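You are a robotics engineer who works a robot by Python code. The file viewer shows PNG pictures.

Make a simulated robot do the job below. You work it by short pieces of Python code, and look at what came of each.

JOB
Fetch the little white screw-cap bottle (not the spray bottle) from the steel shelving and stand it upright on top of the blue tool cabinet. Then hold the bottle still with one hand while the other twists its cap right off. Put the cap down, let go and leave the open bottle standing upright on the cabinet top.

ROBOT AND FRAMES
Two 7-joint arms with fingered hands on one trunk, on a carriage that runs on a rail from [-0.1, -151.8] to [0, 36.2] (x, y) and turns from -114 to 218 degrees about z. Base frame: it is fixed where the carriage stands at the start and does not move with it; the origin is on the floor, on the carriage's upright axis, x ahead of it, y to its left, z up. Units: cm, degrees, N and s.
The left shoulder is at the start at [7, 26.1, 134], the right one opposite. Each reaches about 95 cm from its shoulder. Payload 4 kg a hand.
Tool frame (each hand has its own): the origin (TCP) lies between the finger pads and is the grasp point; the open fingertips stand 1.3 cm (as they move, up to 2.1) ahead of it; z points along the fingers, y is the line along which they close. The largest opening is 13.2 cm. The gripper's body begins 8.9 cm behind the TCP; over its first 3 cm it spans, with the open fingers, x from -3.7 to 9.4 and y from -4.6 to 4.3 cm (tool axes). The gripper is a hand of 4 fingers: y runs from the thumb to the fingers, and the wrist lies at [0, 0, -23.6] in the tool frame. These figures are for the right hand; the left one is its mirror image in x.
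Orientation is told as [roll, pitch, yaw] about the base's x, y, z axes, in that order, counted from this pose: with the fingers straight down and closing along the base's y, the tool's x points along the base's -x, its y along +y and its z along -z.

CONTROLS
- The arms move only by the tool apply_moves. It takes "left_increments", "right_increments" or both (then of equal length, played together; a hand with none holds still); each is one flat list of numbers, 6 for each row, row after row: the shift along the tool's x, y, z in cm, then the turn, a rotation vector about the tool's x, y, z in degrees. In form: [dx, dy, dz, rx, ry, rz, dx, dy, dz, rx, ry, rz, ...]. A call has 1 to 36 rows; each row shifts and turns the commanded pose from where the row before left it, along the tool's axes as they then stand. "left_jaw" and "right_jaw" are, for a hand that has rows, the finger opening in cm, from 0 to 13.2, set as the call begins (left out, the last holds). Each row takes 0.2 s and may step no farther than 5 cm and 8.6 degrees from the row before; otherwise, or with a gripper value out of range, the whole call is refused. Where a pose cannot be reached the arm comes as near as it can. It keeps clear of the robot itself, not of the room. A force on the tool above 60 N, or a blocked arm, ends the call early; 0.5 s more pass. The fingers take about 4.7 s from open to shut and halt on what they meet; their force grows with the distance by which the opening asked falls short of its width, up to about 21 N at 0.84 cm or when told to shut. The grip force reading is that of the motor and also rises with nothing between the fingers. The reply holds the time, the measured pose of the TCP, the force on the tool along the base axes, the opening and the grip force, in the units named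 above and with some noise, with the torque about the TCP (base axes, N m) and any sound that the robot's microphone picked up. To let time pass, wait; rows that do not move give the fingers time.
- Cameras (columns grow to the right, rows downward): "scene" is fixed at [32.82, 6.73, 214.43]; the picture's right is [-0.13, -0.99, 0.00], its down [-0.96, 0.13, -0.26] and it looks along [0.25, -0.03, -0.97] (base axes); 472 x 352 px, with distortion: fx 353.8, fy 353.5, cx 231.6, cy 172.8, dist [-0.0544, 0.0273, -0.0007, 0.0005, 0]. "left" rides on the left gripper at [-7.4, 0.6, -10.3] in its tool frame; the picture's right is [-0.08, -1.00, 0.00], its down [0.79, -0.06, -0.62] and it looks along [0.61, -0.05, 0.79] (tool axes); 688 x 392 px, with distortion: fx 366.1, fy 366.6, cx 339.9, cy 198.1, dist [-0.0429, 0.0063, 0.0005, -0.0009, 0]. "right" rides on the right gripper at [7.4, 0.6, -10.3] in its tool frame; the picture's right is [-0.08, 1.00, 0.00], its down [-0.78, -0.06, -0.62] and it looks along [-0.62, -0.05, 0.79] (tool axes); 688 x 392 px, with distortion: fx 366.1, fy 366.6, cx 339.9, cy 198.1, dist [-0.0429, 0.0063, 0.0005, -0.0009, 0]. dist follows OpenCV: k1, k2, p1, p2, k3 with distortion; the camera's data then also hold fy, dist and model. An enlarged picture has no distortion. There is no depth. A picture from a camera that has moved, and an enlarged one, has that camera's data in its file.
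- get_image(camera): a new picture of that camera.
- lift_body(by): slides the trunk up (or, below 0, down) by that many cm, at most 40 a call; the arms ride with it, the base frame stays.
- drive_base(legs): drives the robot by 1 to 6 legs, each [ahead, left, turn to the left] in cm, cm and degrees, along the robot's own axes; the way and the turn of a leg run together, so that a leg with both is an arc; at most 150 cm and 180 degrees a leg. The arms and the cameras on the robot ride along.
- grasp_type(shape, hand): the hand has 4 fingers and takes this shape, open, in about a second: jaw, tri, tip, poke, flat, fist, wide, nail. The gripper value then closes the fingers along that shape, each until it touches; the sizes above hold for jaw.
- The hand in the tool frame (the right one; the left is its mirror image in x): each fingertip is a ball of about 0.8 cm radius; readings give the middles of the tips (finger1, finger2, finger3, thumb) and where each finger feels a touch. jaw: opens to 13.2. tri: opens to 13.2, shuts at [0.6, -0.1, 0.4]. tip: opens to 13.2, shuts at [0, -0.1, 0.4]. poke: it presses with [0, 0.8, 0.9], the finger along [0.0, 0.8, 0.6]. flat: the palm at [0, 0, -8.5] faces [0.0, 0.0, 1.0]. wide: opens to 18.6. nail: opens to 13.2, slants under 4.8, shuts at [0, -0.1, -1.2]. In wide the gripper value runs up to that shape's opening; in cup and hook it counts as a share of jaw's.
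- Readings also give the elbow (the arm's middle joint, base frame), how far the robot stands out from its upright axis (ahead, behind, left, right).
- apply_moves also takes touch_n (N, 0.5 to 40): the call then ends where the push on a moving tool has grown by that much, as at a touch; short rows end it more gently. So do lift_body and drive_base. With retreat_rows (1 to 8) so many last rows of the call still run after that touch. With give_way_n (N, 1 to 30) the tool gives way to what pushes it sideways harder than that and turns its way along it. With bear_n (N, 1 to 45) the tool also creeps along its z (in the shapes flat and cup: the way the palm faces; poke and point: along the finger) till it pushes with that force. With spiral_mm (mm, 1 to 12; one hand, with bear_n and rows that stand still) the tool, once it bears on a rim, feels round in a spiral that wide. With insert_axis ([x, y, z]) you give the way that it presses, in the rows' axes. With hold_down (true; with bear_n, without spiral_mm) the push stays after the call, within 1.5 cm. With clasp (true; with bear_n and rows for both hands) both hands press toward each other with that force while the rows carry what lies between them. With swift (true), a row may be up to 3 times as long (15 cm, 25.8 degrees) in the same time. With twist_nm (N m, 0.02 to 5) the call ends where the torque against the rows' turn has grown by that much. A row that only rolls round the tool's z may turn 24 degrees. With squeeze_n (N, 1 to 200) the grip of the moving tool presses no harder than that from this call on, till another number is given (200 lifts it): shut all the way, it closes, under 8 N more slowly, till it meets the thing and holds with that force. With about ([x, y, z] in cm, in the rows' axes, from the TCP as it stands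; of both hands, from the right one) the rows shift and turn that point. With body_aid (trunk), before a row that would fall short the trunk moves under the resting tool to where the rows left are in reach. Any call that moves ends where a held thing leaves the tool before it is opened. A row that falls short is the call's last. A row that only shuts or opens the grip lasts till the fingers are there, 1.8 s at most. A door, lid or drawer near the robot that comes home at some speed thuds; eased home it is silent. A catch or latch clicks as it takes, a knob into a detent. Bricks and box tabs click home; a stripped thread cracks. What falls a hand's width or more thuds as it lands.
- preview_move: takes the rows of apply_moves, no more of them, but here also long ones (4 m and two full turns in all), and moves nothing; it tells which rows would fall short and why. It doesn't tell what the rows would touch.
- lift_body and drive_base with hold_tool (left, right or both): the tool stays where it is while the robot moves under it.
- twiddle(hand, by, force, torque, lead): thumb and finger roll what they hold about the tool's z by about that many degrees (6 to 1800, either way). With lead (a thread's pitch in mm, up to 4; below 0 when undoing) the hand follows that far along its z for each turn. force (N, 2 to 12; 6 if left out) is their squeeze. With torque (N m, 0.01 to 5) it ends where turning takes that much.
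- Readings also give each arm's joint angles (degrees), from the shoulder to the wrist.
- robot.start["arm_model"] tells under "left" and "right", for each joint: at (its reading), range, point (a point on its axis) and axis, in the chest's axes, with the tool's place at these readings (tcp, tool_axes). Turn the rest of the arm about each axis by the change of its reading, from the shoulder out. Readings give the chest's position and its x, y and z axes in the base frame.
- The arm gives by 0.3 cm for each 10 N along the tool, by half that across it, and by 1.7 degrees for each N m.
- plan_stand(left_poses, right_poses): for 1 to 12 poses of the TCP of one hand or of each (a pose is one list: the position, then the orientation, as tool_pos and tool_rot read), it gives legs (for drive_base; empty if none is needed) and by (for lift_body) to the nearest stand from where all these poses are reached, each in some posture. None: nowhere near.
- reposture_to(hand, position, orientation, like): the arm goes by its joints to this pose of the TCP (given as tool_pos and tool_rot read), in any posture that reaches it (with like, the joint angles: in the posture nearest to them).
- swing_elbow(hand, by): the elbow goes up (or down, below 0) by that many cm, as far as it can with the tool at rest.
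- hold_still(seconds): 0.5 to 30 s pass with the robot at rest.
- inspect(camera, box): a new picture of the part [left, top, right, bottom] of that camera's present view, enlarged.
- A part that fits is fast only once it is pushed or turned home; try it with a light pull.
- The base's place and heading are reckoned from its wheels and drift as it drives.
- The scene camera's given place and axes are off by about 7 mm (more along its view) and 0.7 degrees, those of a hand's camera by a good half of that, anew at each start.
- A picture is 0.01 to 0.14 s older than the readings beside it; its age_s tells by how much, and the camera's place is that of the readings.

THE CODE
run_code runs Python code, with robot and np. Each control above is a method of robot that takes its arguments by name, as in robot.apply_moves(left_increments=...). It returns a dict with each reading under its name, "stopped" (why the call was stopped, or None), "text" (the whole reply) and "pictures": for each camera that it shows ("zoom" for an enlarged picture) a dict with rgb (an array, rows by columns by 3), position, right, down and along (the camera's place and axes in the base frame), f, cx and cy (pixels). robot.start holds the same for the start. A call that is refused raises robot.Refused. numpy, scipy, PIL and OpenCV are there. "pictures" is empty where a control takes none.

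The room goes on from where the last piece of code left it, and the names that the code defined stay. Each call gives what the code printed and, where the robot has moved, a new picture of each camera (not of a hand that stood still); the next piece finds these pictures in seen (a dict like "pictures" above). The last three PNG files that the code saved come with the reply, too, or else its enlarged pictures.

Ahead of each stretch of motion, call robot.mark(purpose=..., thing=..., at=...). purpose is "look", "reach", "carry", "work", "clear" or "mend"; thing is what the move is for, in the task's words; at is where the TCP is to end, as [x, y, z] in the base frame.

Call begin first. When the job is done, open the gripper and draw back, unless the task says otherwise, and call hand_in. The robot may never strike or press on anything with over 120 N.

Request:
begin()

```text
The code runs in /workdir/runs/start0.
t: 0.0
left_tool_pos: [41.93, 36.9, 125.04]
left_tool_rot: [0.1, 0.1, 0.0]
left_ft_force: [-0.2, 1.1, 1.1]
left_ft_torque: [0.01, 0.01, 0.03]
left_gripper_width: 13.15
left_gripper_force: 0.0
left_shape: jaw
left_fingertips: [[-2.3, 7.36, 0.51], [-0.06, 7.33, 0.5], [2.26, 7.37, 0.46], [0.02, -7.57, 0.41]]
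left_joint angles: [-19.4, 119.5, 25.7, 112.9, -63.0, 82.6, -57.3]
left_elbow: [16.13, 58.04, 151.48]
right_tool_pos: [55.67, 5.23, 123.91]
right_tool_rot: [0.1, 0.0, 0.0]
right_ft_force: [0.3, -0.1, -0.9]
right_ft_torque: [0.01, 0.0, 0.01]
right_gripper_width: 13.19
right_gripper_force: 0.0
right_shape: jaw
right_fingertips: [[2.23, 7.36, 0.46], [-0.05, 7.44, 0.53], [-2.26, 7.42, 0.5], [0.06, -7.53, 0.4]]
right_joint angles: [110.6, 3.5, -101.4, 65.7, -67.2, 89.6, 150.1]
right_elbow: [42.37, -25.33, 146.59]
trunk travel left (down, up): [-81.7, 12.3]
robot x, y, heading: [-0.14, -0.43, 0.2]
stands out: [65.8, 21.8, 66.2, 172.8]
chest position: [-0.07, -0.08, 133.93]
chest axes: [[1.0, 0.0, 0.0], [0.0, 1.0, 0.0], [0.0, 0.0, 1.0]]
at 0 s; pictures: scene, right, left
```

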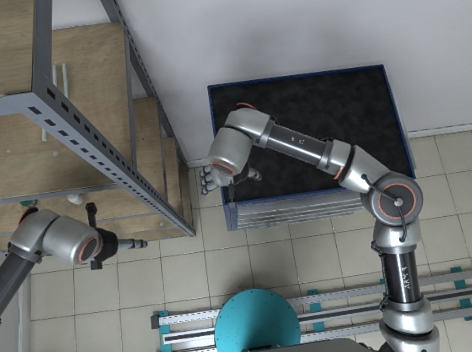

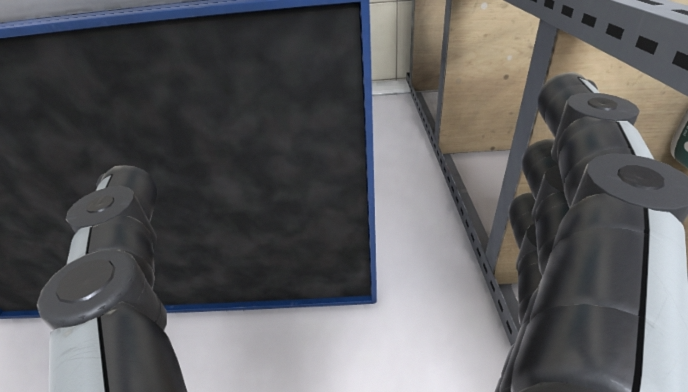

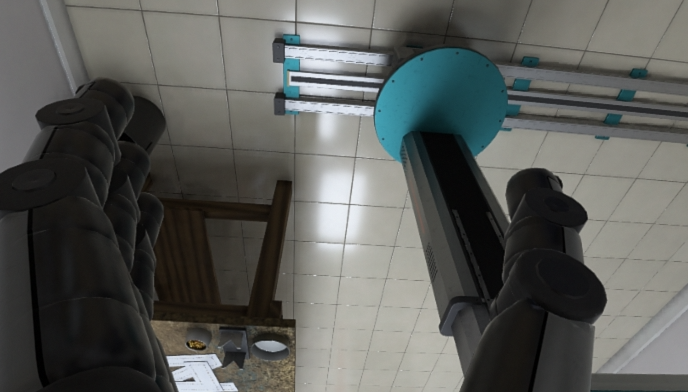

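```python
from PIL import Image
import cv2, json
print(robot.start.keys())
for k,p in robot.start['pictures'].items():
    print(k,{a:b for a,b in p.items() if a!='rgb'})
print(json.dumps(robot.start['arm_model'],default=str))
def save(p,name,s=1):
    im=Image.fromarray(p['rgb'])
    if s!=1: im=im.resize((int(im.width*s),int(im.height*s)),Image.BICUBIC)
    im.save(name)
save(robot.start['pictures']['scene'],'scene.png',3)
r=robot.inspect(camera='scene',box=[0,140,130,270])
save(r['pictures']['zoom'],'z1.png')
print({a:b for a,b in r['pictures']['zoom'].items() if a!='rgb'}, r['pictures']['zoom']['rgb'].shape)
```

```text
dict_keys(['stopped', 'text', 't', 'left_tool_pos', 'left_tool_rot', 'left_ft_force', 'left_ft_torque', 'left_gripper_width', 'left_gripper_force', 'left_shape', 'left_fingertips', 'left_joint angles', 'left_elbow', 'right_tool_pos', 'right_tool_rot', 'right_ft_force', 'right_ft_torque', 'right_gripper_width', 'right_gripper_force', 'right_shape', 'right_fingertips', 'right_joint angles', 'right_elbow', 'trunk travel left (down, up)', 'robot x, y, heading', 'stands out', 'chest position', 'chest axes', 'pictures', 'arm_model'])
scene {'position': array([ 32.82,   6.73, 214.43]), 'right': array([-0.1323, -0.9912,  0.    ]), 'down': array([-0.9583,  0.1279, -0.2556]), 'along': array([ 0.2533, -0.0338, -0.9668]), 'f': 353.8, 'cx': 231.6, 'cy': 172.8, 'fy': 353.5, 'dist': array([-0.0544,  0.0273, -0.0007,  0.0005,  0.    ]), 'model': 'radial', 'age_s': 0.045}
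right {'position': array([ 48.25,   5.81, 134.32]), 'right': array([0.0789, 0.9969, 0.0021]), 'down': array([ 0.784 , -0.0634,  0.6174]), 'along': array([ 0.6157, -0.0471, -0.7866]), 'f': 366.1, 'cx': 339.9, 'cy': 198.1, 'fy': 366.6, 'dist': array([-0.0429,  0.0063,  0.0005, -0.0009,  0.    ]), 'model': 'radial', 'age_s': 0.028}
left {'position': array([ 49.27,  37.49, 135.17]), 'right': array([ 0.0784, -0.9969,  0.0014]), 'down': array([-0.7859, -0.0609,  0.6153]), 'along': array([-0.6134, -0.0493, -0.7883]), 'f': 366.1, 'cx': 339.9, 'cy': 198.1, 'fy': 366.6, 'dist': array([-0.0429,  0.0063,  0.0005, -0.0009,  0.    ]), 'model': 'radial', 'age_s': 0.036}
{"left": {"at": [-19.41, 119.51, 25.71, 112.92, -63.03, 82.58, -57.26], "range": [[-66.0, 170.0], [-23.0, 147.0], [-147.0, 147.0], [2.0, 144.0], [-164.0, 164.0], [-115.0, 115.0], [-172.0, 172.0]], "point": [[7.0, 18.79, 0.0], [7.0, 26.1, 0.0], [8.83, 35.83, 5.19], [16.16, 57.86, 17.49], [26.64, 54.44, 17.54], [41.89, 36.96, 14.64], [41.9, 36.96, 9.14]], "axis": [[0.0, -1.0, 0.0], [0.9432, 0.0, -0.3324], [-0.1637, -0.8702, -0.4646], [0.1485, 0.4439, -0.8837], [-0.8345, 0.5357, 0.1288], [0.5402, 0.8415, 0.0002], [-0.0004, 0.0, 1.0]], "slides": [false, false, false, false, false, false, false], "tcp": [41.9, 36.96, -8.99], "tool_axes": [[-1.0, -0.0008, -0.0004], [-0.0008, 1.0, 0.0], [0.0004, 0.0, -1.0]]}, "right": {"at": [110.63, 3.48, -101.44, 65.69, -67.15, 89.62, 150.06], "range": [[-66.0, 170.0], [-23.0, 147.0], [-147.0, 147.0], [2.0, 144.0], [-164.0, 164.0], [-115.0, 115.0], [-172.0, 172.0]], "point": [[7.0, -18.8, 0.0], [7.0, -26.11, 0.0], [17.44, -26.78, 3.93], [42.2, -25.3, 12.58], [49.98, -17.58, 13.74], [55.58, 5.12, 13.63], [55.58, 5.13, 8.13]], "axis": [[0.0, -1.0, 0.0], [0.3523, 0.0, -0.9359], [0.9342, -0.0608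, 0.3516], [-0.334, 0.198, 0.9216], [0.499, 0.8666, -0.0053], [-0.8666, 0.499, 0.0001], [0.0006, 0.0011, -1.0]], "slides": [false, false, false, false, false, false, false], "tcp": [55.59, 5.15, -10.01], "tool_axes": [[-1.0, -0.0001, -0.0006], [-0.0001, 1.0, 0.0011], [0.0006, 0.0011, -1.0]]}}
{'position': array([ 32.82,   6.73, 214.43]), 'right': array([-0.1323, -0.9912,  0.    ]), 'down': array([-0.9583,  0.1279, -0.2556]), 'along': array([ 0.2533, -0.0338, -0.9668]), 'f': 933.4, 'cx': 661.7, 'cy': 88.0, 'age_s': 0.045} (351, 472, 3)
at 0 s; pictures: scene.png, z1.png
```

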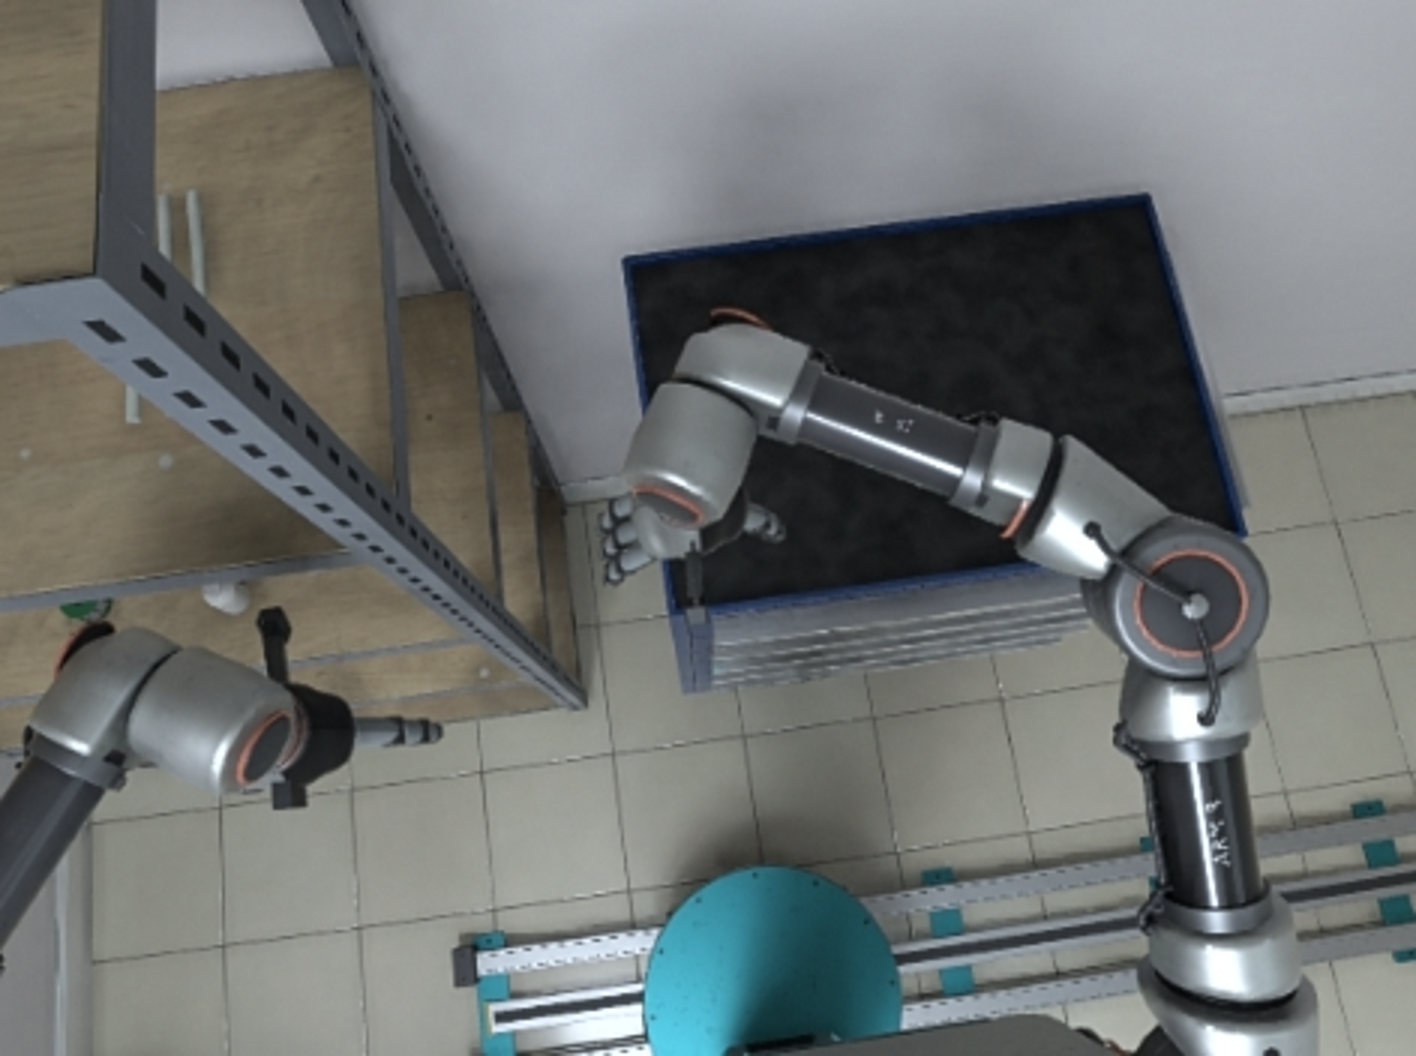

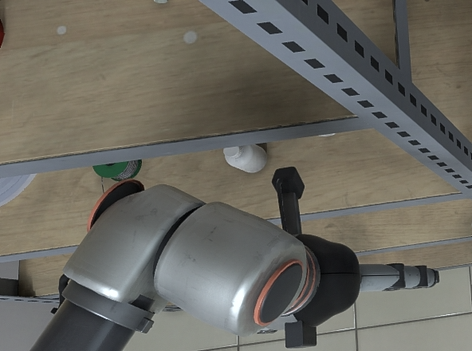

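```python
r=robot.inspect(camera='scene',box=[50,180,105,220]); Z1=r['pictures']['zoom']
save(Z1,'z1.png',2)
print({a:b for a,b in Z1.items() if a!='rgb'}, Z1['rgb'].shape)
save(robot.start['pictures']['right'],'r.png',2)
save(robot.start['pictures']['left'],'l.png',2)
```

```text
{'position': array([ 32.82,   6.73, 214.43]), 'right': array([-0.1323, -0.9912,  0.    ]), 'down': array([-0.9583,  0.1279, -0.2556]), 'along': array([ 0.2533, -0.0338, -0.9668]), 'f': 2940.8, 'cx': 1531.4, 'cy': -54.3, 'age_s': 0.045} (351, 472, 3)
at 0 s; pictures: z1.png, r.png, l.png
```

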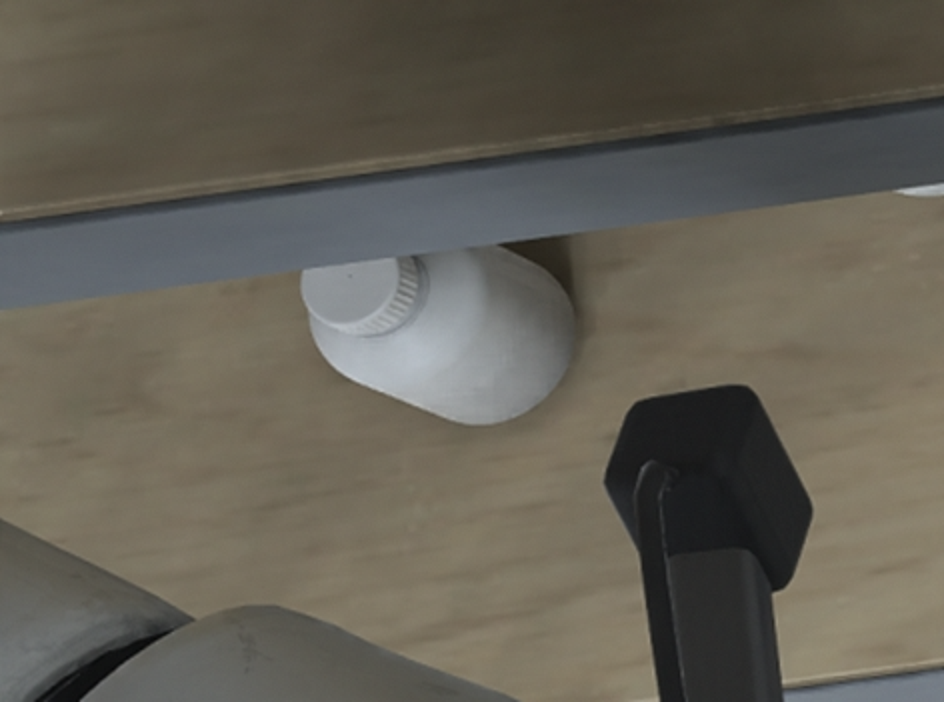

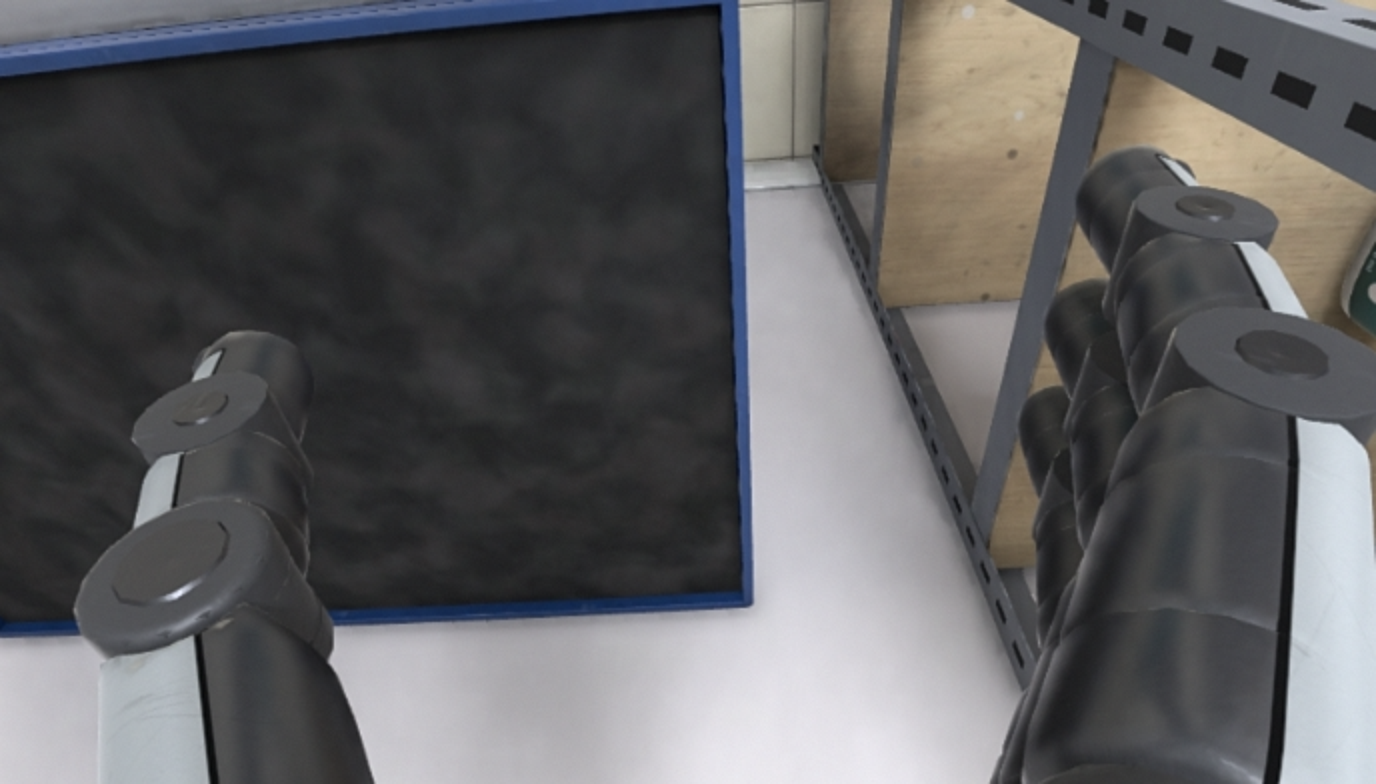

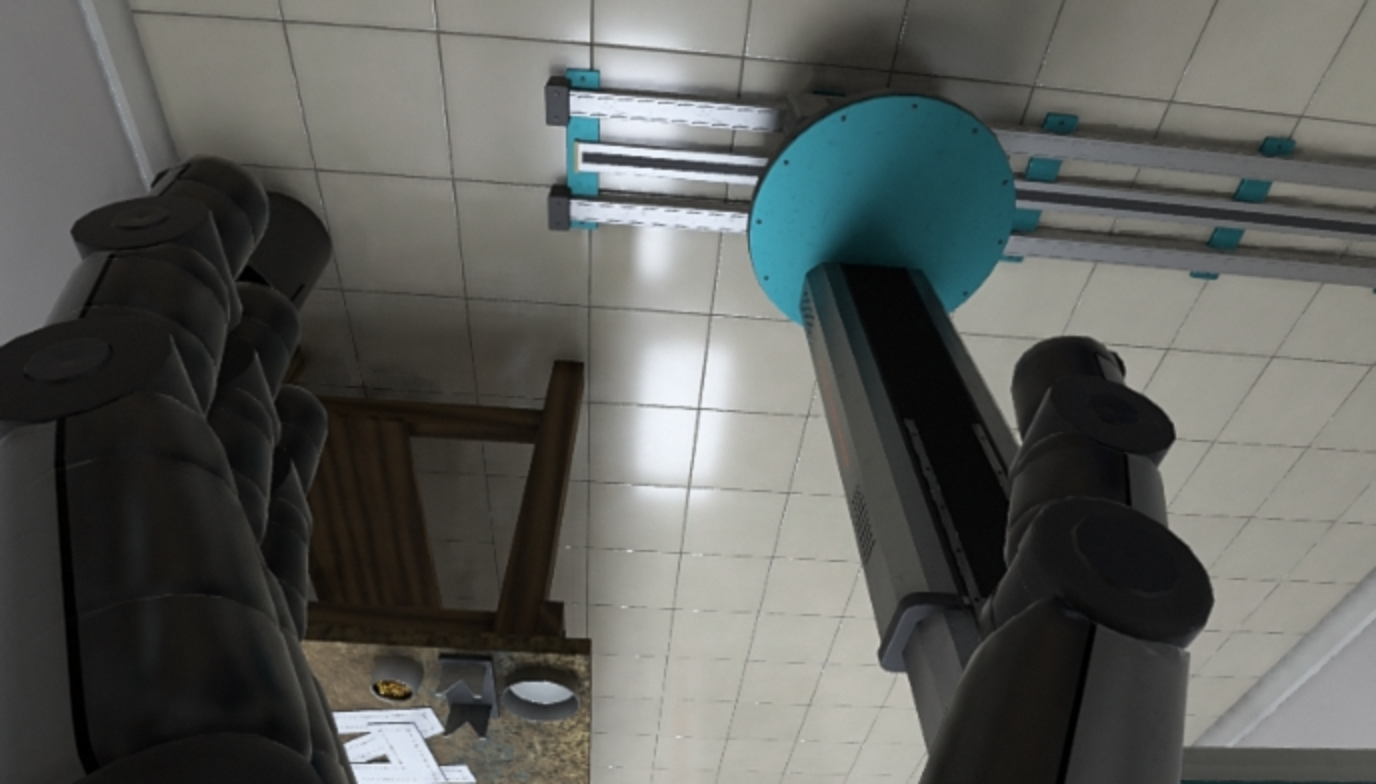

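```python
from scipy.spatial.transform import Rotation as Rot
np.set_printoptions(precision=2,suppress=True,linewidth=150)
def ray(p,u,v):
    fx=p['f']; fy=p.get('fy',fx)
    K=np.array([[fx,0,p['cx']],[0,fy,p['cy']],[0,0,1.]])
    d=np.array(p.get('dist',np.zeros(5)),float)
    x,y=cv2.undistortPoints(np.array([[[u,v]]],float),K,d)[0,0]
    r=np.array(p['along'])+x*np.array(p['right'])+y*np.array(p['down'])
    return np.array(p['position'],float), r/np.linalg.norm(r)
def onplane(p,u,v,ax,val):
    o,r=ray(p,u,v); t=(val-o[ax])/r[ax]; return o+t*r
def proj(p,X):
    X=np.atleast_2d(np.array(X,float))-p['position']
    c=np.stack([X@p['right'],X@p['down'],X@p['along']],1)
    fx=p['f']; fy=p.get('fy',fx)
    K=np.array([[fx,0,p['cx']],[0,fy,p['cy']],[0,0,1.]])
    d=np.array(p.get('dist',np.zeros(5)),float)
    return cv2.projectPoints(c,np.zeros(3),np.zeros(3),K,d)[0][:,0]
def tri(*obs):
    A=np.zeros((3,3));b=np.zeros(3);rs=[]
    for p,u,v in obs:
        o,r=ray(p,u,v);M=np.eye(3)-np.outer(r,r);A+=M;b+=M@o;rs.append((o,M))
    X=np.linalg.solve(A,b)
    return X,[float(np.linalg.norm(M@(X-o))) for o,M in rs]
S0=robot.start['pictures']['scene'];R0=robot.start['pictures']['right'];L0=robot.start['pictures']['left']
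s=lambda u,v:(S0,(u+.5)/3-.5,(v+.5)/3-.5)
rr=lambda u,v:(R0,(u+.5)/2-.5,(v+.5)/2-.5)
print('post foot',onplane(*s(585,708),2,0))
print('rear post foot',onplane(*s(562,497),2,0), onplane(*rr(818,152),2,0))
print('wall foot',onplane(*s(600,500),2,0),onplane(*s(1300,405),2,0))
print('cab far left',tri(s(623,259),rr(753,605)))
X,_=tri(s(623,259),rr(753,605)); h=X[2]
for uv in [(623,259),(1150,194),(1247,535),(668,615)]: print(onplane(*s(*uv),2,h))
print('cab inner near left',onplane(*rr(722,5),2,h), onplane(*rr(742,592),2,h))
print('left wall', onplane(*s(92,960),2,0), onplane(L0,66,5,2,0))
```

```text
post foot [53.21 26.38  0.  ]
rear post foot [97.56 26.49  0.  ] [97.87 27.86  0.  ]
wall foot [95.84 18.63  0.  ] [  97.13 -134.94    0.  ]
cab far left (array([ 95.88,   7.42, 100.03]), [0.3178966184645012, 0.3178966184645011])
[ 95.91   7.1  100.03]
[ 96.44 -58.09 100.03]
[ 52.77 -58.44 100.03]
[ 52.51   7.16 100.03]
cab inner near left [ 54.24   7.19 100.03] [ 94.15   6.93 100.03]
left wall [ 17.43 125.85   0.  ] [ 19.73 128.1    0.  ]
at 0 s; pictures: none, as the robot has not moved
```

```python
for name,uv in [('top post',(100,277)),('shelf4 edge',(0,597)),('shelf4 edge',(345,550)),('shelf4 beam bottom',(0,611)),('shelf3 edge',(290,664)),('shelf3 edge',(465,638)),('shelf3 edge',(0,698)),('sh2',(400,701)),('sh2',(520,683)),('sh1',(450,722))]:
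    print(name,onplane(*s(*uv),0,53.3), onplane(*s(*uv),1,26.4) if name=='top post' else '')
for name,uv in [('shelf4 side',(383,100)),('shelf4 side',(404,480)),('shelf3 side',(477,330)),('shelf3 side',(503,590)),('sh2',(545,600)),('top side',(105,100))]:
    print(name,onplane(*s(*uv),1,26.6))
print('right cam')
for name,uv in [('shelf3 side top',(1115,62)),('shelf3 side top',(990,540)),('shelf3 side bottom',(1080,45)),('shelf2 side top',(897,50)),('post edge',(1376,190)),('post edge',(1010,2))]:
    print(name,onplane(*rr(*uv),1,26.8))
z=lambda u,v:(Z1,(u+.5)/2-.5,(v+.5)/2-.5)
for hh in (85,88,90,92,95):
    print(hh,'base centre',onplane(*z(482,335),2,hh),'edge',onplane(*z(577,330),2,hh),onplane(*z(485,425),2,hh),'shelf edge',onplane(*z(860,671),2,hh))
for hh in (95,98,100,102,105):
    print(hh,'cap',onplane(*z(350,275),2,hh),onplane(*z(301,280),2,hh),onplane(*z(400,272),2,hh))
```

```text
top post [ 53.3   25.4  180.73] [ 54.4   26.4  178.92]
shelf4 edge [ 53.3   55.2  139.63] 
shelf4 edge [ 53.3   29.5  140.37] 
shelf4 beam bottom [ 53.3   57.78 135.6 ] 
shelf3 edge [53.3  50.24 95.39] 
shelf3 edge [53.3  29.83 97.65] 
shelf3 edge [53.3  82.27 97.32] 
sh2 [53.3  50.27 49.11] 
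sh2 [53.3  31.04 52.09] 
sh1 [53.3  52.1   6.38] 
shelf4 side [ 96.57  26.6  132.9 ]
shelf4 side [ 60.33  26.6  133.54]
shelf3 side [93.39 26.6  91.15]
shelf3 side [60.14 26.6  88.48]
sh2 [66.64 26.6  46.95]
top side [ 62.55  26.6  178.51]
right cam
shelf3 side top [58.8  26.8  96.09]
shelf3 side top [94.31 26.8  96.29]
shelf3 side bottom [58.89 26.8  92.14]
shelf2 side top [67.78 26.8  54.02]
post edge [ 58.37  26.8  113.19]
post edge [58.59 26.8  81.49]
85 base centre [64.21 60.66 85.  ] edge [64.05 58.55 85.  ] [62.16 60.64 85.  ] shelf edge [55.57 52.58 85.  ]
88 base centre [63.49 59.41 88.  ] edge [63.32 57.35 88.  ] [61.48 59.39 88.  ] shelf edge [55.05 51.51 88.  ]
90 base centre [63.   58.58 90.  ] edge [62.84 56.55 90.  ] [61.03 58.55 90.  ] shelf edge [54.7  50.81 90.  ]
92 base centre [62.52 57.74 92.  ] edge [62.36 55.75 92.  ] [60.58 57.72 92.  ] shelf edge [54.34 50.1  92.  ]
95 base centre [61.79 56.49 95.  ] edge [61.63 54.55 95.  ] [59.9  56.47 95.  ] shelf edge [53.82 49.03 95.  ]
95 cap [63.41 59.17 95.  ] [63.44 60.17 95.  ] [63.34 58.14 95.  ]
98 cap [62.64 57.85 98.  ] [62.67 58.83 98.  ] [62.57 56.85 98.  ]
100 cap [ 62.13  56.97 100.  ] [ 62.16  57.93 100.  ] [ 62.06  55.99 100.  ]
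102 cap [ 61.62  56.09 102.  ] [ 61.65  57.04 102.  ] [ 61.55  55.13 102.  ]
105 cap [ 60.85  54.78 105.  ] [ 60.88  55.7  105.  ] [ 60.78  53.84 105.  ]
at 0 s; pictures: none, as the robot has not moved
```

```python
from scipy.spatial.transform import Slerp
from scipy.interpolate import PchipInterpolator
RB=np.diag([-1.,1,-1])
def Rm(rpy): return Rot.from_euler('xyz',rpy,degrees=True).as_matrix()@RB
def rpy(R): return Rot.from_matrix(R@RB.T).as_euler('xyz',degrees=True)
last=robot.start
def pose(h,r=None):
    r=r or last
    return np.array(r[h+'_tool_pos'],float),Rm(r[h+'_tool_rot'])
def rows_from(poses):
    out=[]
    for (p0,R0_),(p1,R1) in zip(poses[:-1],poses[1:]):
        out+=list(R0_.T@(p1-p0))+list(np.degrees(Rot.from_matrix(R0_.T@R1).as_rotvec()))
    return [float(x) for x in out]
def path(start,wps,n=None,step=2.5,astep=5.,ease=True):
    P=[start[0]]+[np.array(w[0],float) for w in wps]
    Rs=[start[1]]+[(Rm(w[1]) if np.shape(w[1])==(3,) else w[1]) for w in wps]
    c=[0]
    for i in range(1,len(P)):
        a=np.degrees(Rot.from_matrix(Rs[i-1].T@Rs[i]).magnitude())
        c.append(c[-1]+max(np.linalg.norm(P[i]-P[i-1])/step,a/astep,1e-3))
    c=np.array(c)
    if n is None: n=max(1,int(np.ceil(c[-1])))
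    u=np.linspace(0,1,n+1)
    if ease: u=0.45*u+0.55*(0.5-0.5*np.cos(np.pi*u))
    t=np.clip(u*c[-1],0,c[-1])
    pp=PchipInterpolator(c,np.array(P))(t); sl=Slerp(c,Rot.from_matrix(Rs))(t).as_matrix()
    return list(zip(pp,sl))
def show(r,keys=None):
    global last
    last=r
    print(r['text'])
print('spool',onplane(*s(112,603),2,96.5),onplane(*s(62,606),2,100.5),'other white',onplane(*z(920,192),2,96.5))
wps=[([46,55.5,106],[0,-75,0]),([61.5,55.9,100.2],[0,-75,0]),([60,55.9,104],[0,-75,0]),([46,48,106],[0,-75,-10]),([44,26,107],[0,-75,-35]),([50,4,107],[0,-75,-45]),([63,-10,103],[0,-75,-45])]
ps=[pose('left')]+[(np.array(a,float),Rm(b)) for a,b in wps]
r=robot.preview_move(left_increments=rows_from(ps)); print(r)
```

```text
spool [62.72 70.07 96.5 ] [ 62.09  73.53 100.5 ] other white [63.22 46.92 96.5 ]
{'stopped': None, 'text': 'every row is in reach\nleft fingertips at the last pose, as now bent (base frame): [[69.0, -5.5, 105.1], [68.6, -5.1, 102.9], [68.2, -4.7, 100.7], [58.0, -15.6, 102.9]]', 'every row is in reach': '', 'left fingertips at the last pose, as now bent (base frame)': [[69.0, -5.5, 105.1], [68.6, -5.1, 102.9], [68.2, -4.7, 100.7], [58.0, -15.6, 102.9]], 'pictures': {}}
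at 0 s; pictures: scene
```

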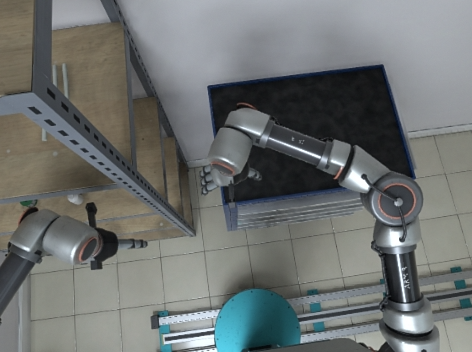

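```python
tgt=[48,55.7,104.5]
robot.mark(purpose='reach',thing='little white screw-cap bottle',at=tgt)
ps=path(pose('left'),[([43,48,112],[0,-45,0]),(tgt,[0,-75,0])],step=2.5,astep=5)
rows=rows_from(ps); a=np.array(rows).reshape(-1,6)
print(len(a),np.linalg.norm(a[:,:3],axis=1).max(),np.linalg.norm(a[:,3:],axis=1).max())
pv=robot.preview_move(left_increments=rows); print(pv['text'])
if 'every row is in reach' in pv['text']:
    r=robot.apply_moves(left_increments=rows,left_jaw=8.0); show(r)
```

```text
16 2.2988072684577454 6.141298968367198
every row is in reach
left fingertips at the last pose, as now bent (base frame): [[49.1, 63.1, 106.5], [48.5, 63.1, 104.3], [47.9, 63.1, 102.1], [48.4, 48.1, 104.3]]
t: 3.6
left_tool_pos: [48.07, 55.69, 104.34]
left_tool_rot: [-0.1, -75.1, -0.1]
left_ft_force: [0.8, 0.0, 0.7]
left_ft_torque: [-0.03, 0.02, -0.01]
left_gripper_width: 8.06
left_gripper_force: 0.0
left_shape: jaw
left_fingertips: [[-2.31, 4.81, 0.56], [0.01, 4.76, 0.57], [2.34, 4.82, 0.6], [-0.02, -4.88, 0.42]]
left_joint angles: [-22.4, 21.8, 42.3, 106.3, -98.7, 40.0, -141.0]
left_elbow: [-3.82, 41.7, 101.94]
right_tool_pos: [55.7, 5.24, 123.9]
right_tool_rot: [0.1, 0.0, 0.0]
right_ft_force: [-0.8, -0.4, -0.4]
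right_ft_torque: [0.02, 0.0, -0.03]
right_gripper_width: 13.19
right_gripper_force: 0.1
right_shape: jaw
right_fingertips: [[2.23, 7.36, 0.46], [-0.05, 7.44, 0.53], [-2.26, 7.42, 0.5], [0.06, -7.53, 0.4]]
right_joint angles: [110.6, 3.5, -101.4, 65.7, -67.2, 89.6, 150.1]
right_elbow: [42.37, -25.33, 146.59]
left joints allow a turn about the tool's z of: [30.0, -360.0]
trunk travel left (down, up): [-81.7, 12.3]
robot x, y, heading: [-0.14, -0.43, 0.2]
stands out: [65.9, 21.8, 65.9, 172.8]
chest position: [-0.04, -0.06, 133.93]
chest axes: [[1.0, 0.0, -0.0003], [0.0, 1.0, -0.0001], [0.0003, 0.0001, 1.0]]
at 4 s; pictures: scene, left
```

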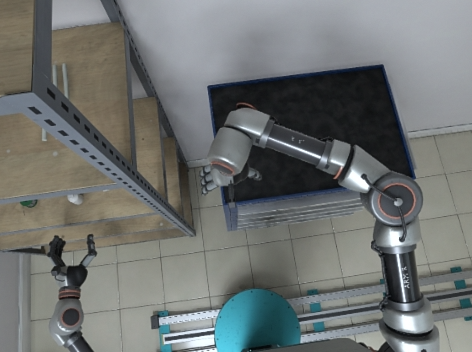

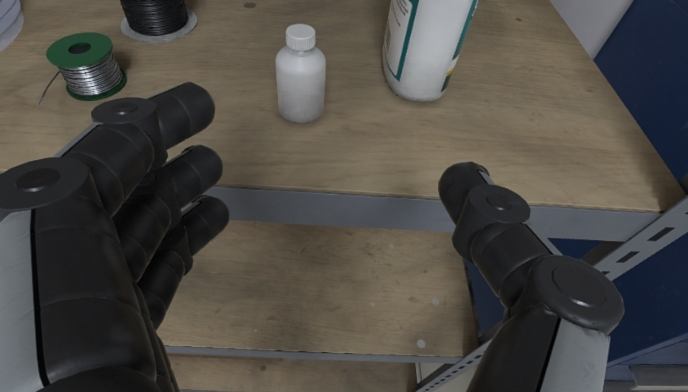

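```python
L1=seen['left'];S1=seen['scene']
Z2=robot.inspect(camera='left',box=[240,15,365,130])['pictures']['zoom']; save(Z2,'z2.png',2)
print({a:b for a,b in Z2.items() if a!='rgb'}, Z2['rgb'].shape)
Z3=robot.inspect(camera='scene',box=[30,180,130,275])['pictures']['zoom']; save(Z3,'z3.png',2)
print({a:b for a,b in Z3.items() if a!='rgb'}, Z3['rgb'].shape)
save(L1,'l.png',2)
```

```text
{'position': array([ 40.  ,  56.38, 114.07]), 'right': array([ 0.02, -1.  ,  0.07]), 'down': array([-0.8 , -0.06, -0.6 ]), 'along': array([ 0.6 , -0.05, -0.8 ]), 'f': 1212.8, 'cx': 469.2, 'cy': 614.2, 'age_s': 0.034} (389, 688, 3)
{'position': array([ 32.82,   6.73, 214.43]), 'right': array([-0.13, -0.99,  0.  ]), 'down': array([-0.96,  0.13, -0.26]), 'along': array([ 0.25, -0.03, -0.97]), 'f': 1277.9, 'cx': 791.5, 'cy': -26.4, 'age_s': 0.043} (351, 472, 3)
at 4 s; pictures: z2.png, z3.png, l.png
```

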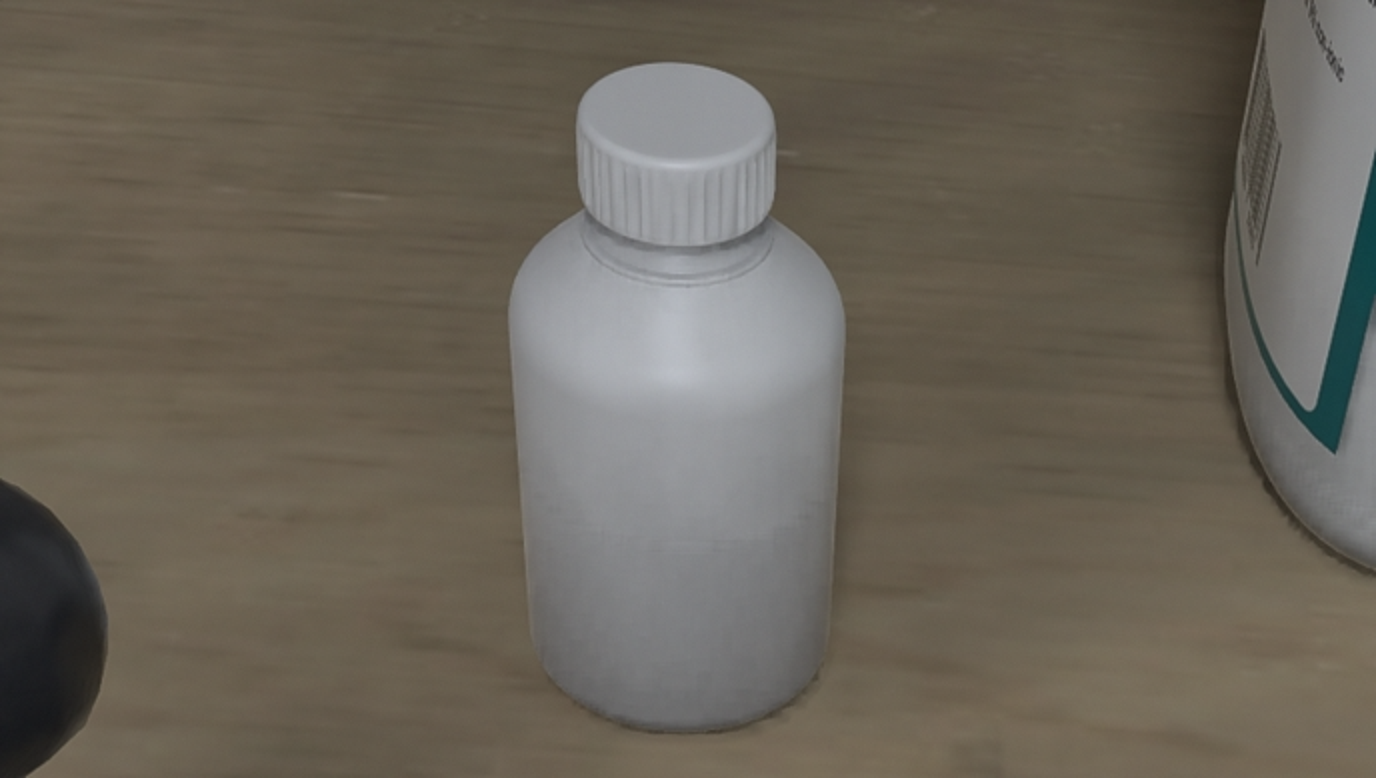

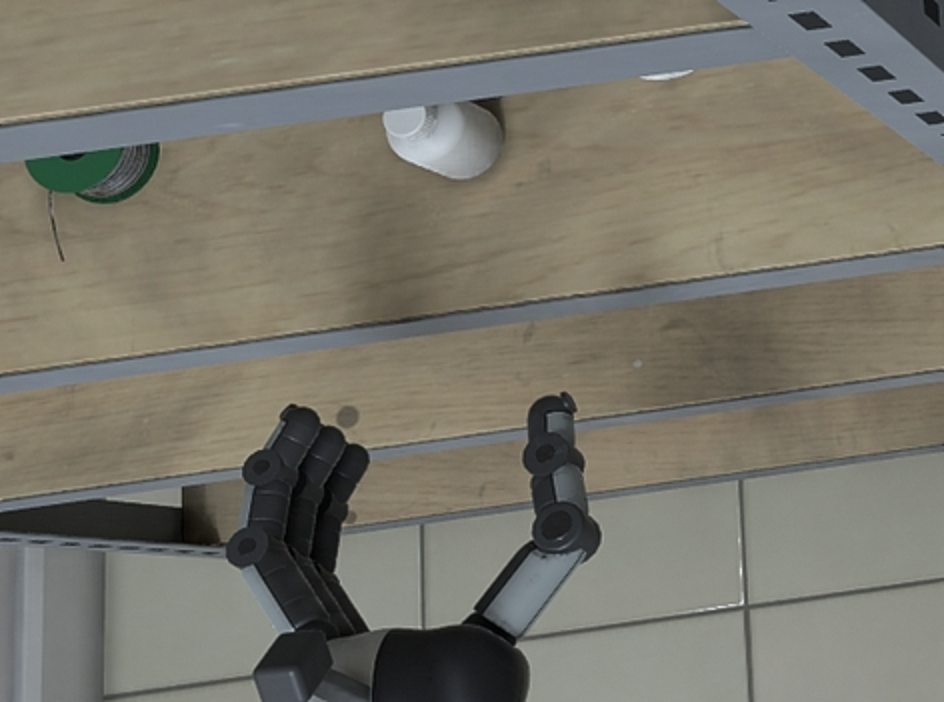

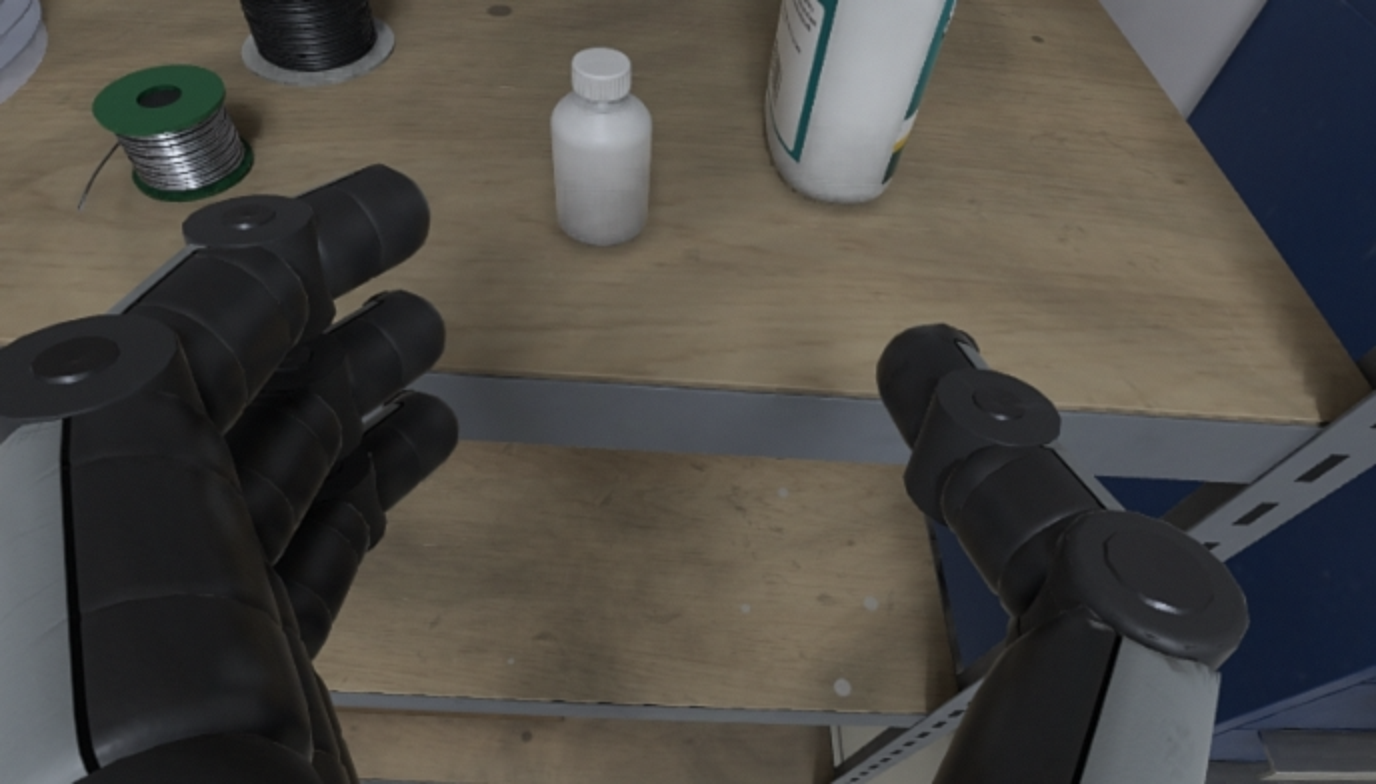

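```python
from PIL import ImageDraw
def tips(h,r=None):
    r=r or last; p,R=pose(h,r); return p+np.array(r[h+'_fingertips'])@R.T
def overlay(p,name,balls=(),lines=(),sc=2):
    im=Image.fromarray(p['rgb']); im=im.resize((im.width*sc,im.height*sc),Image.BICUBIC); d=ImageDraw.Draw(im)
    for X,rad in balls:
        u,v=(proj(p,X)[0]+.5)*sc-.5; rp=rad*p['f']/((X-p['position'])@p['along'])*sc
        d.ellipse([u-rp,v-rp,u+rp,v+rp],outline=(255,0,0)); d.point([u,v],fill=(255,255,0))
    for L in lines:
        uv=(proj(p,L)+.5)*sc-.5; d.line([tuple(x) for x in uv],fill=(0,255,0))
    im.save(name)
def circ(c,r):
    a=np.linspace(0,2*np.pi,60); return np.array(c)+r*np.stack([np.cos(a),np.sin(a),0*a],1)
q=lambda P,u,v:(P,(u+.5)/2-.5,(v+.5)/2-.5)
T=tips('left');print(T)
overlay(Z3,'o1.png',[(t,0.8) for t in T]); overlay(L1,'o2.png',[(t,0.8) for t in T])
print('cap top',tri(q(Z2,676,113),z(350,277)))
print('wire end',tri(q(L1,80,208),q(Z3,63,261)))
print('spool hole',tri(q(L1,158,97),q(Z3,75,148)))
print('thumb',tri(q(L1,925,375),q(Z3,546,414)))
```

```text
[[ 49.22  60.5  106.43]
 [ 48.63  60.45 104.18]
 [ 48.06  60.51 101.92]
 [ 48.46  50.81 104.25]]
cap top (array([ 61.98,  57.41, 101.51]), [1.0269217014111227, 1.0269217014111094])
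wire end (array([57.48, 73.41, 98.78]), [0.4606192871984884, 0.46061928719847806])
spool hole (array([62.51, 72.81, 99.41]), [0.6252487150129769, 0.6252487150129731])
thumb (array([ 48.1 ,  50.44, 103.21]), [0.9850216831047173, 0.9850216831047153])
at 4 s; pictures: o1.png, o2.png
```

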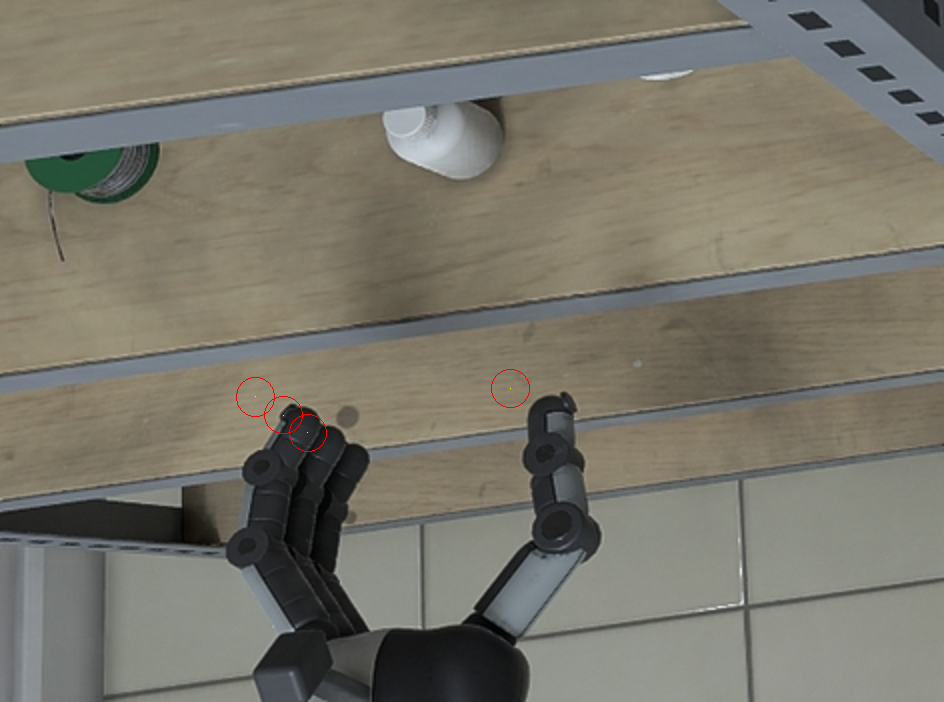

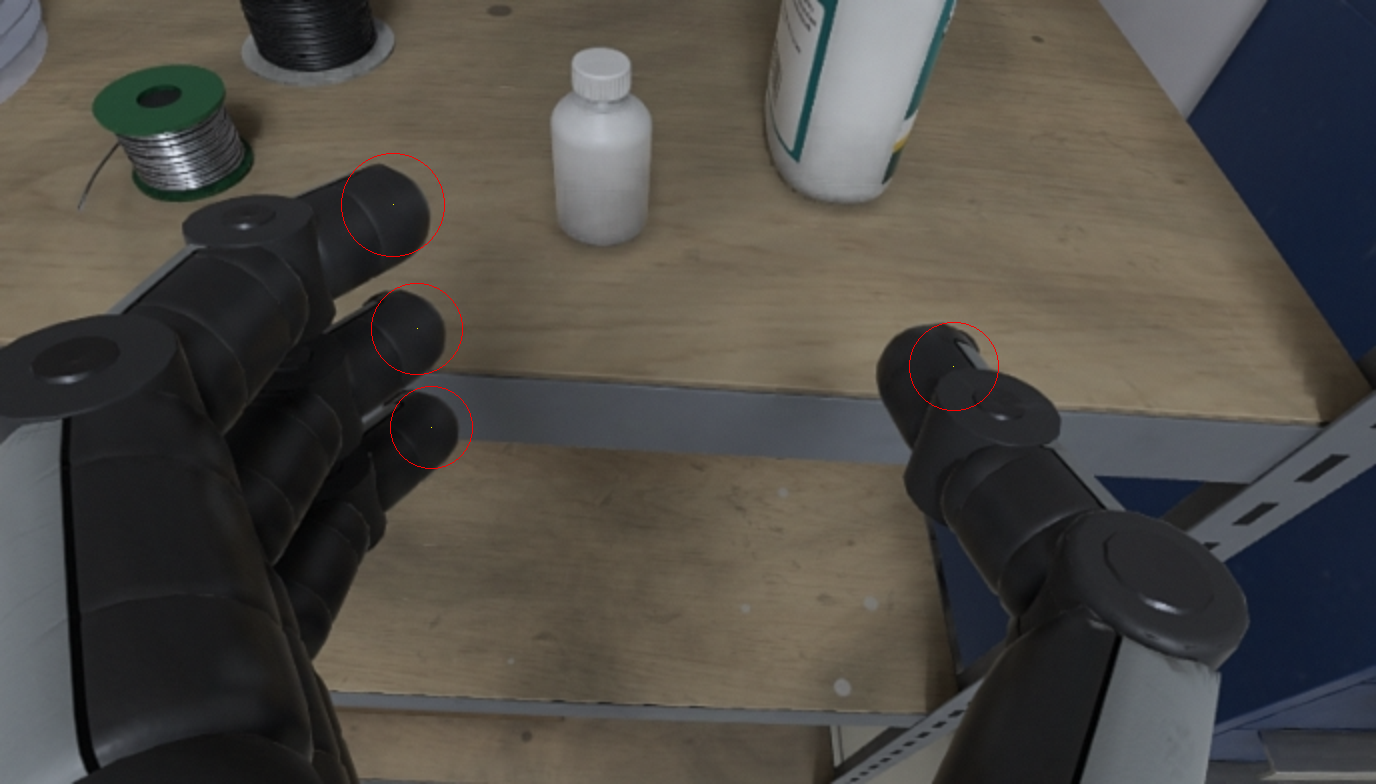

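```python
for uv in [(222,803),(352,789),(482,772),(612,755),(745,735),(873,716),(224,945),(357,930)]: print(uv,onplane(*s(*uv),2,0))
for uv in [(285,21),(438,32),(593,44),(747,57),(898,69),(318,170),(453,180)]: print(uv,onplane(*q(L0,*uv),2,0))
Z4=robot.inspect(camera='scene',box=[185,140,275,210])['pictures']['zoom']
overlay(Z4,'o1.png',[(t,0.8) for t in tips('right')])
overlay(R0,'o2.png',[(t,0.8) for t in tips('right',robot.start)])
Z5=robot.inspect(camera='scene',box=[45,225,105,265])['pictures']['zoom']
overlay(Z5,'o3.png',[(t,0.8) for t in tips('left')])
```

```text
(222, 803) [43.82 99.8   0.  ]
(352, 789) [43.32 73.86  0.  ]
(482, 772) [43.35 47.96  0.  ]
(612, 755) [43.32 22.07  0.  ]
(745, 735) [43.72 -4.59  0.  ]
(873, 716) [ 43.99 -30.48   0.  ]
(224, 945) [ 17.11 100.23   0.  ]
(357, 930) [16.74 74.47  0.  ]
(285, 21) [ 19.54 102.24   0.  ]
(438, 32) [19.43 76.33  0.  ]
(593, 44) [19.37 49.95  0.  ]
(747, 57) [19.35 23.33  0.  ]
(898, 69) [19.65 -3.36  0.  ]
(318, 170) [ -6.64 102.13   0.  ]
(453, 180) [-6.88 76.49  0.  ]
at 4 s; pictures: o1.png, o2.png, o3.png
```

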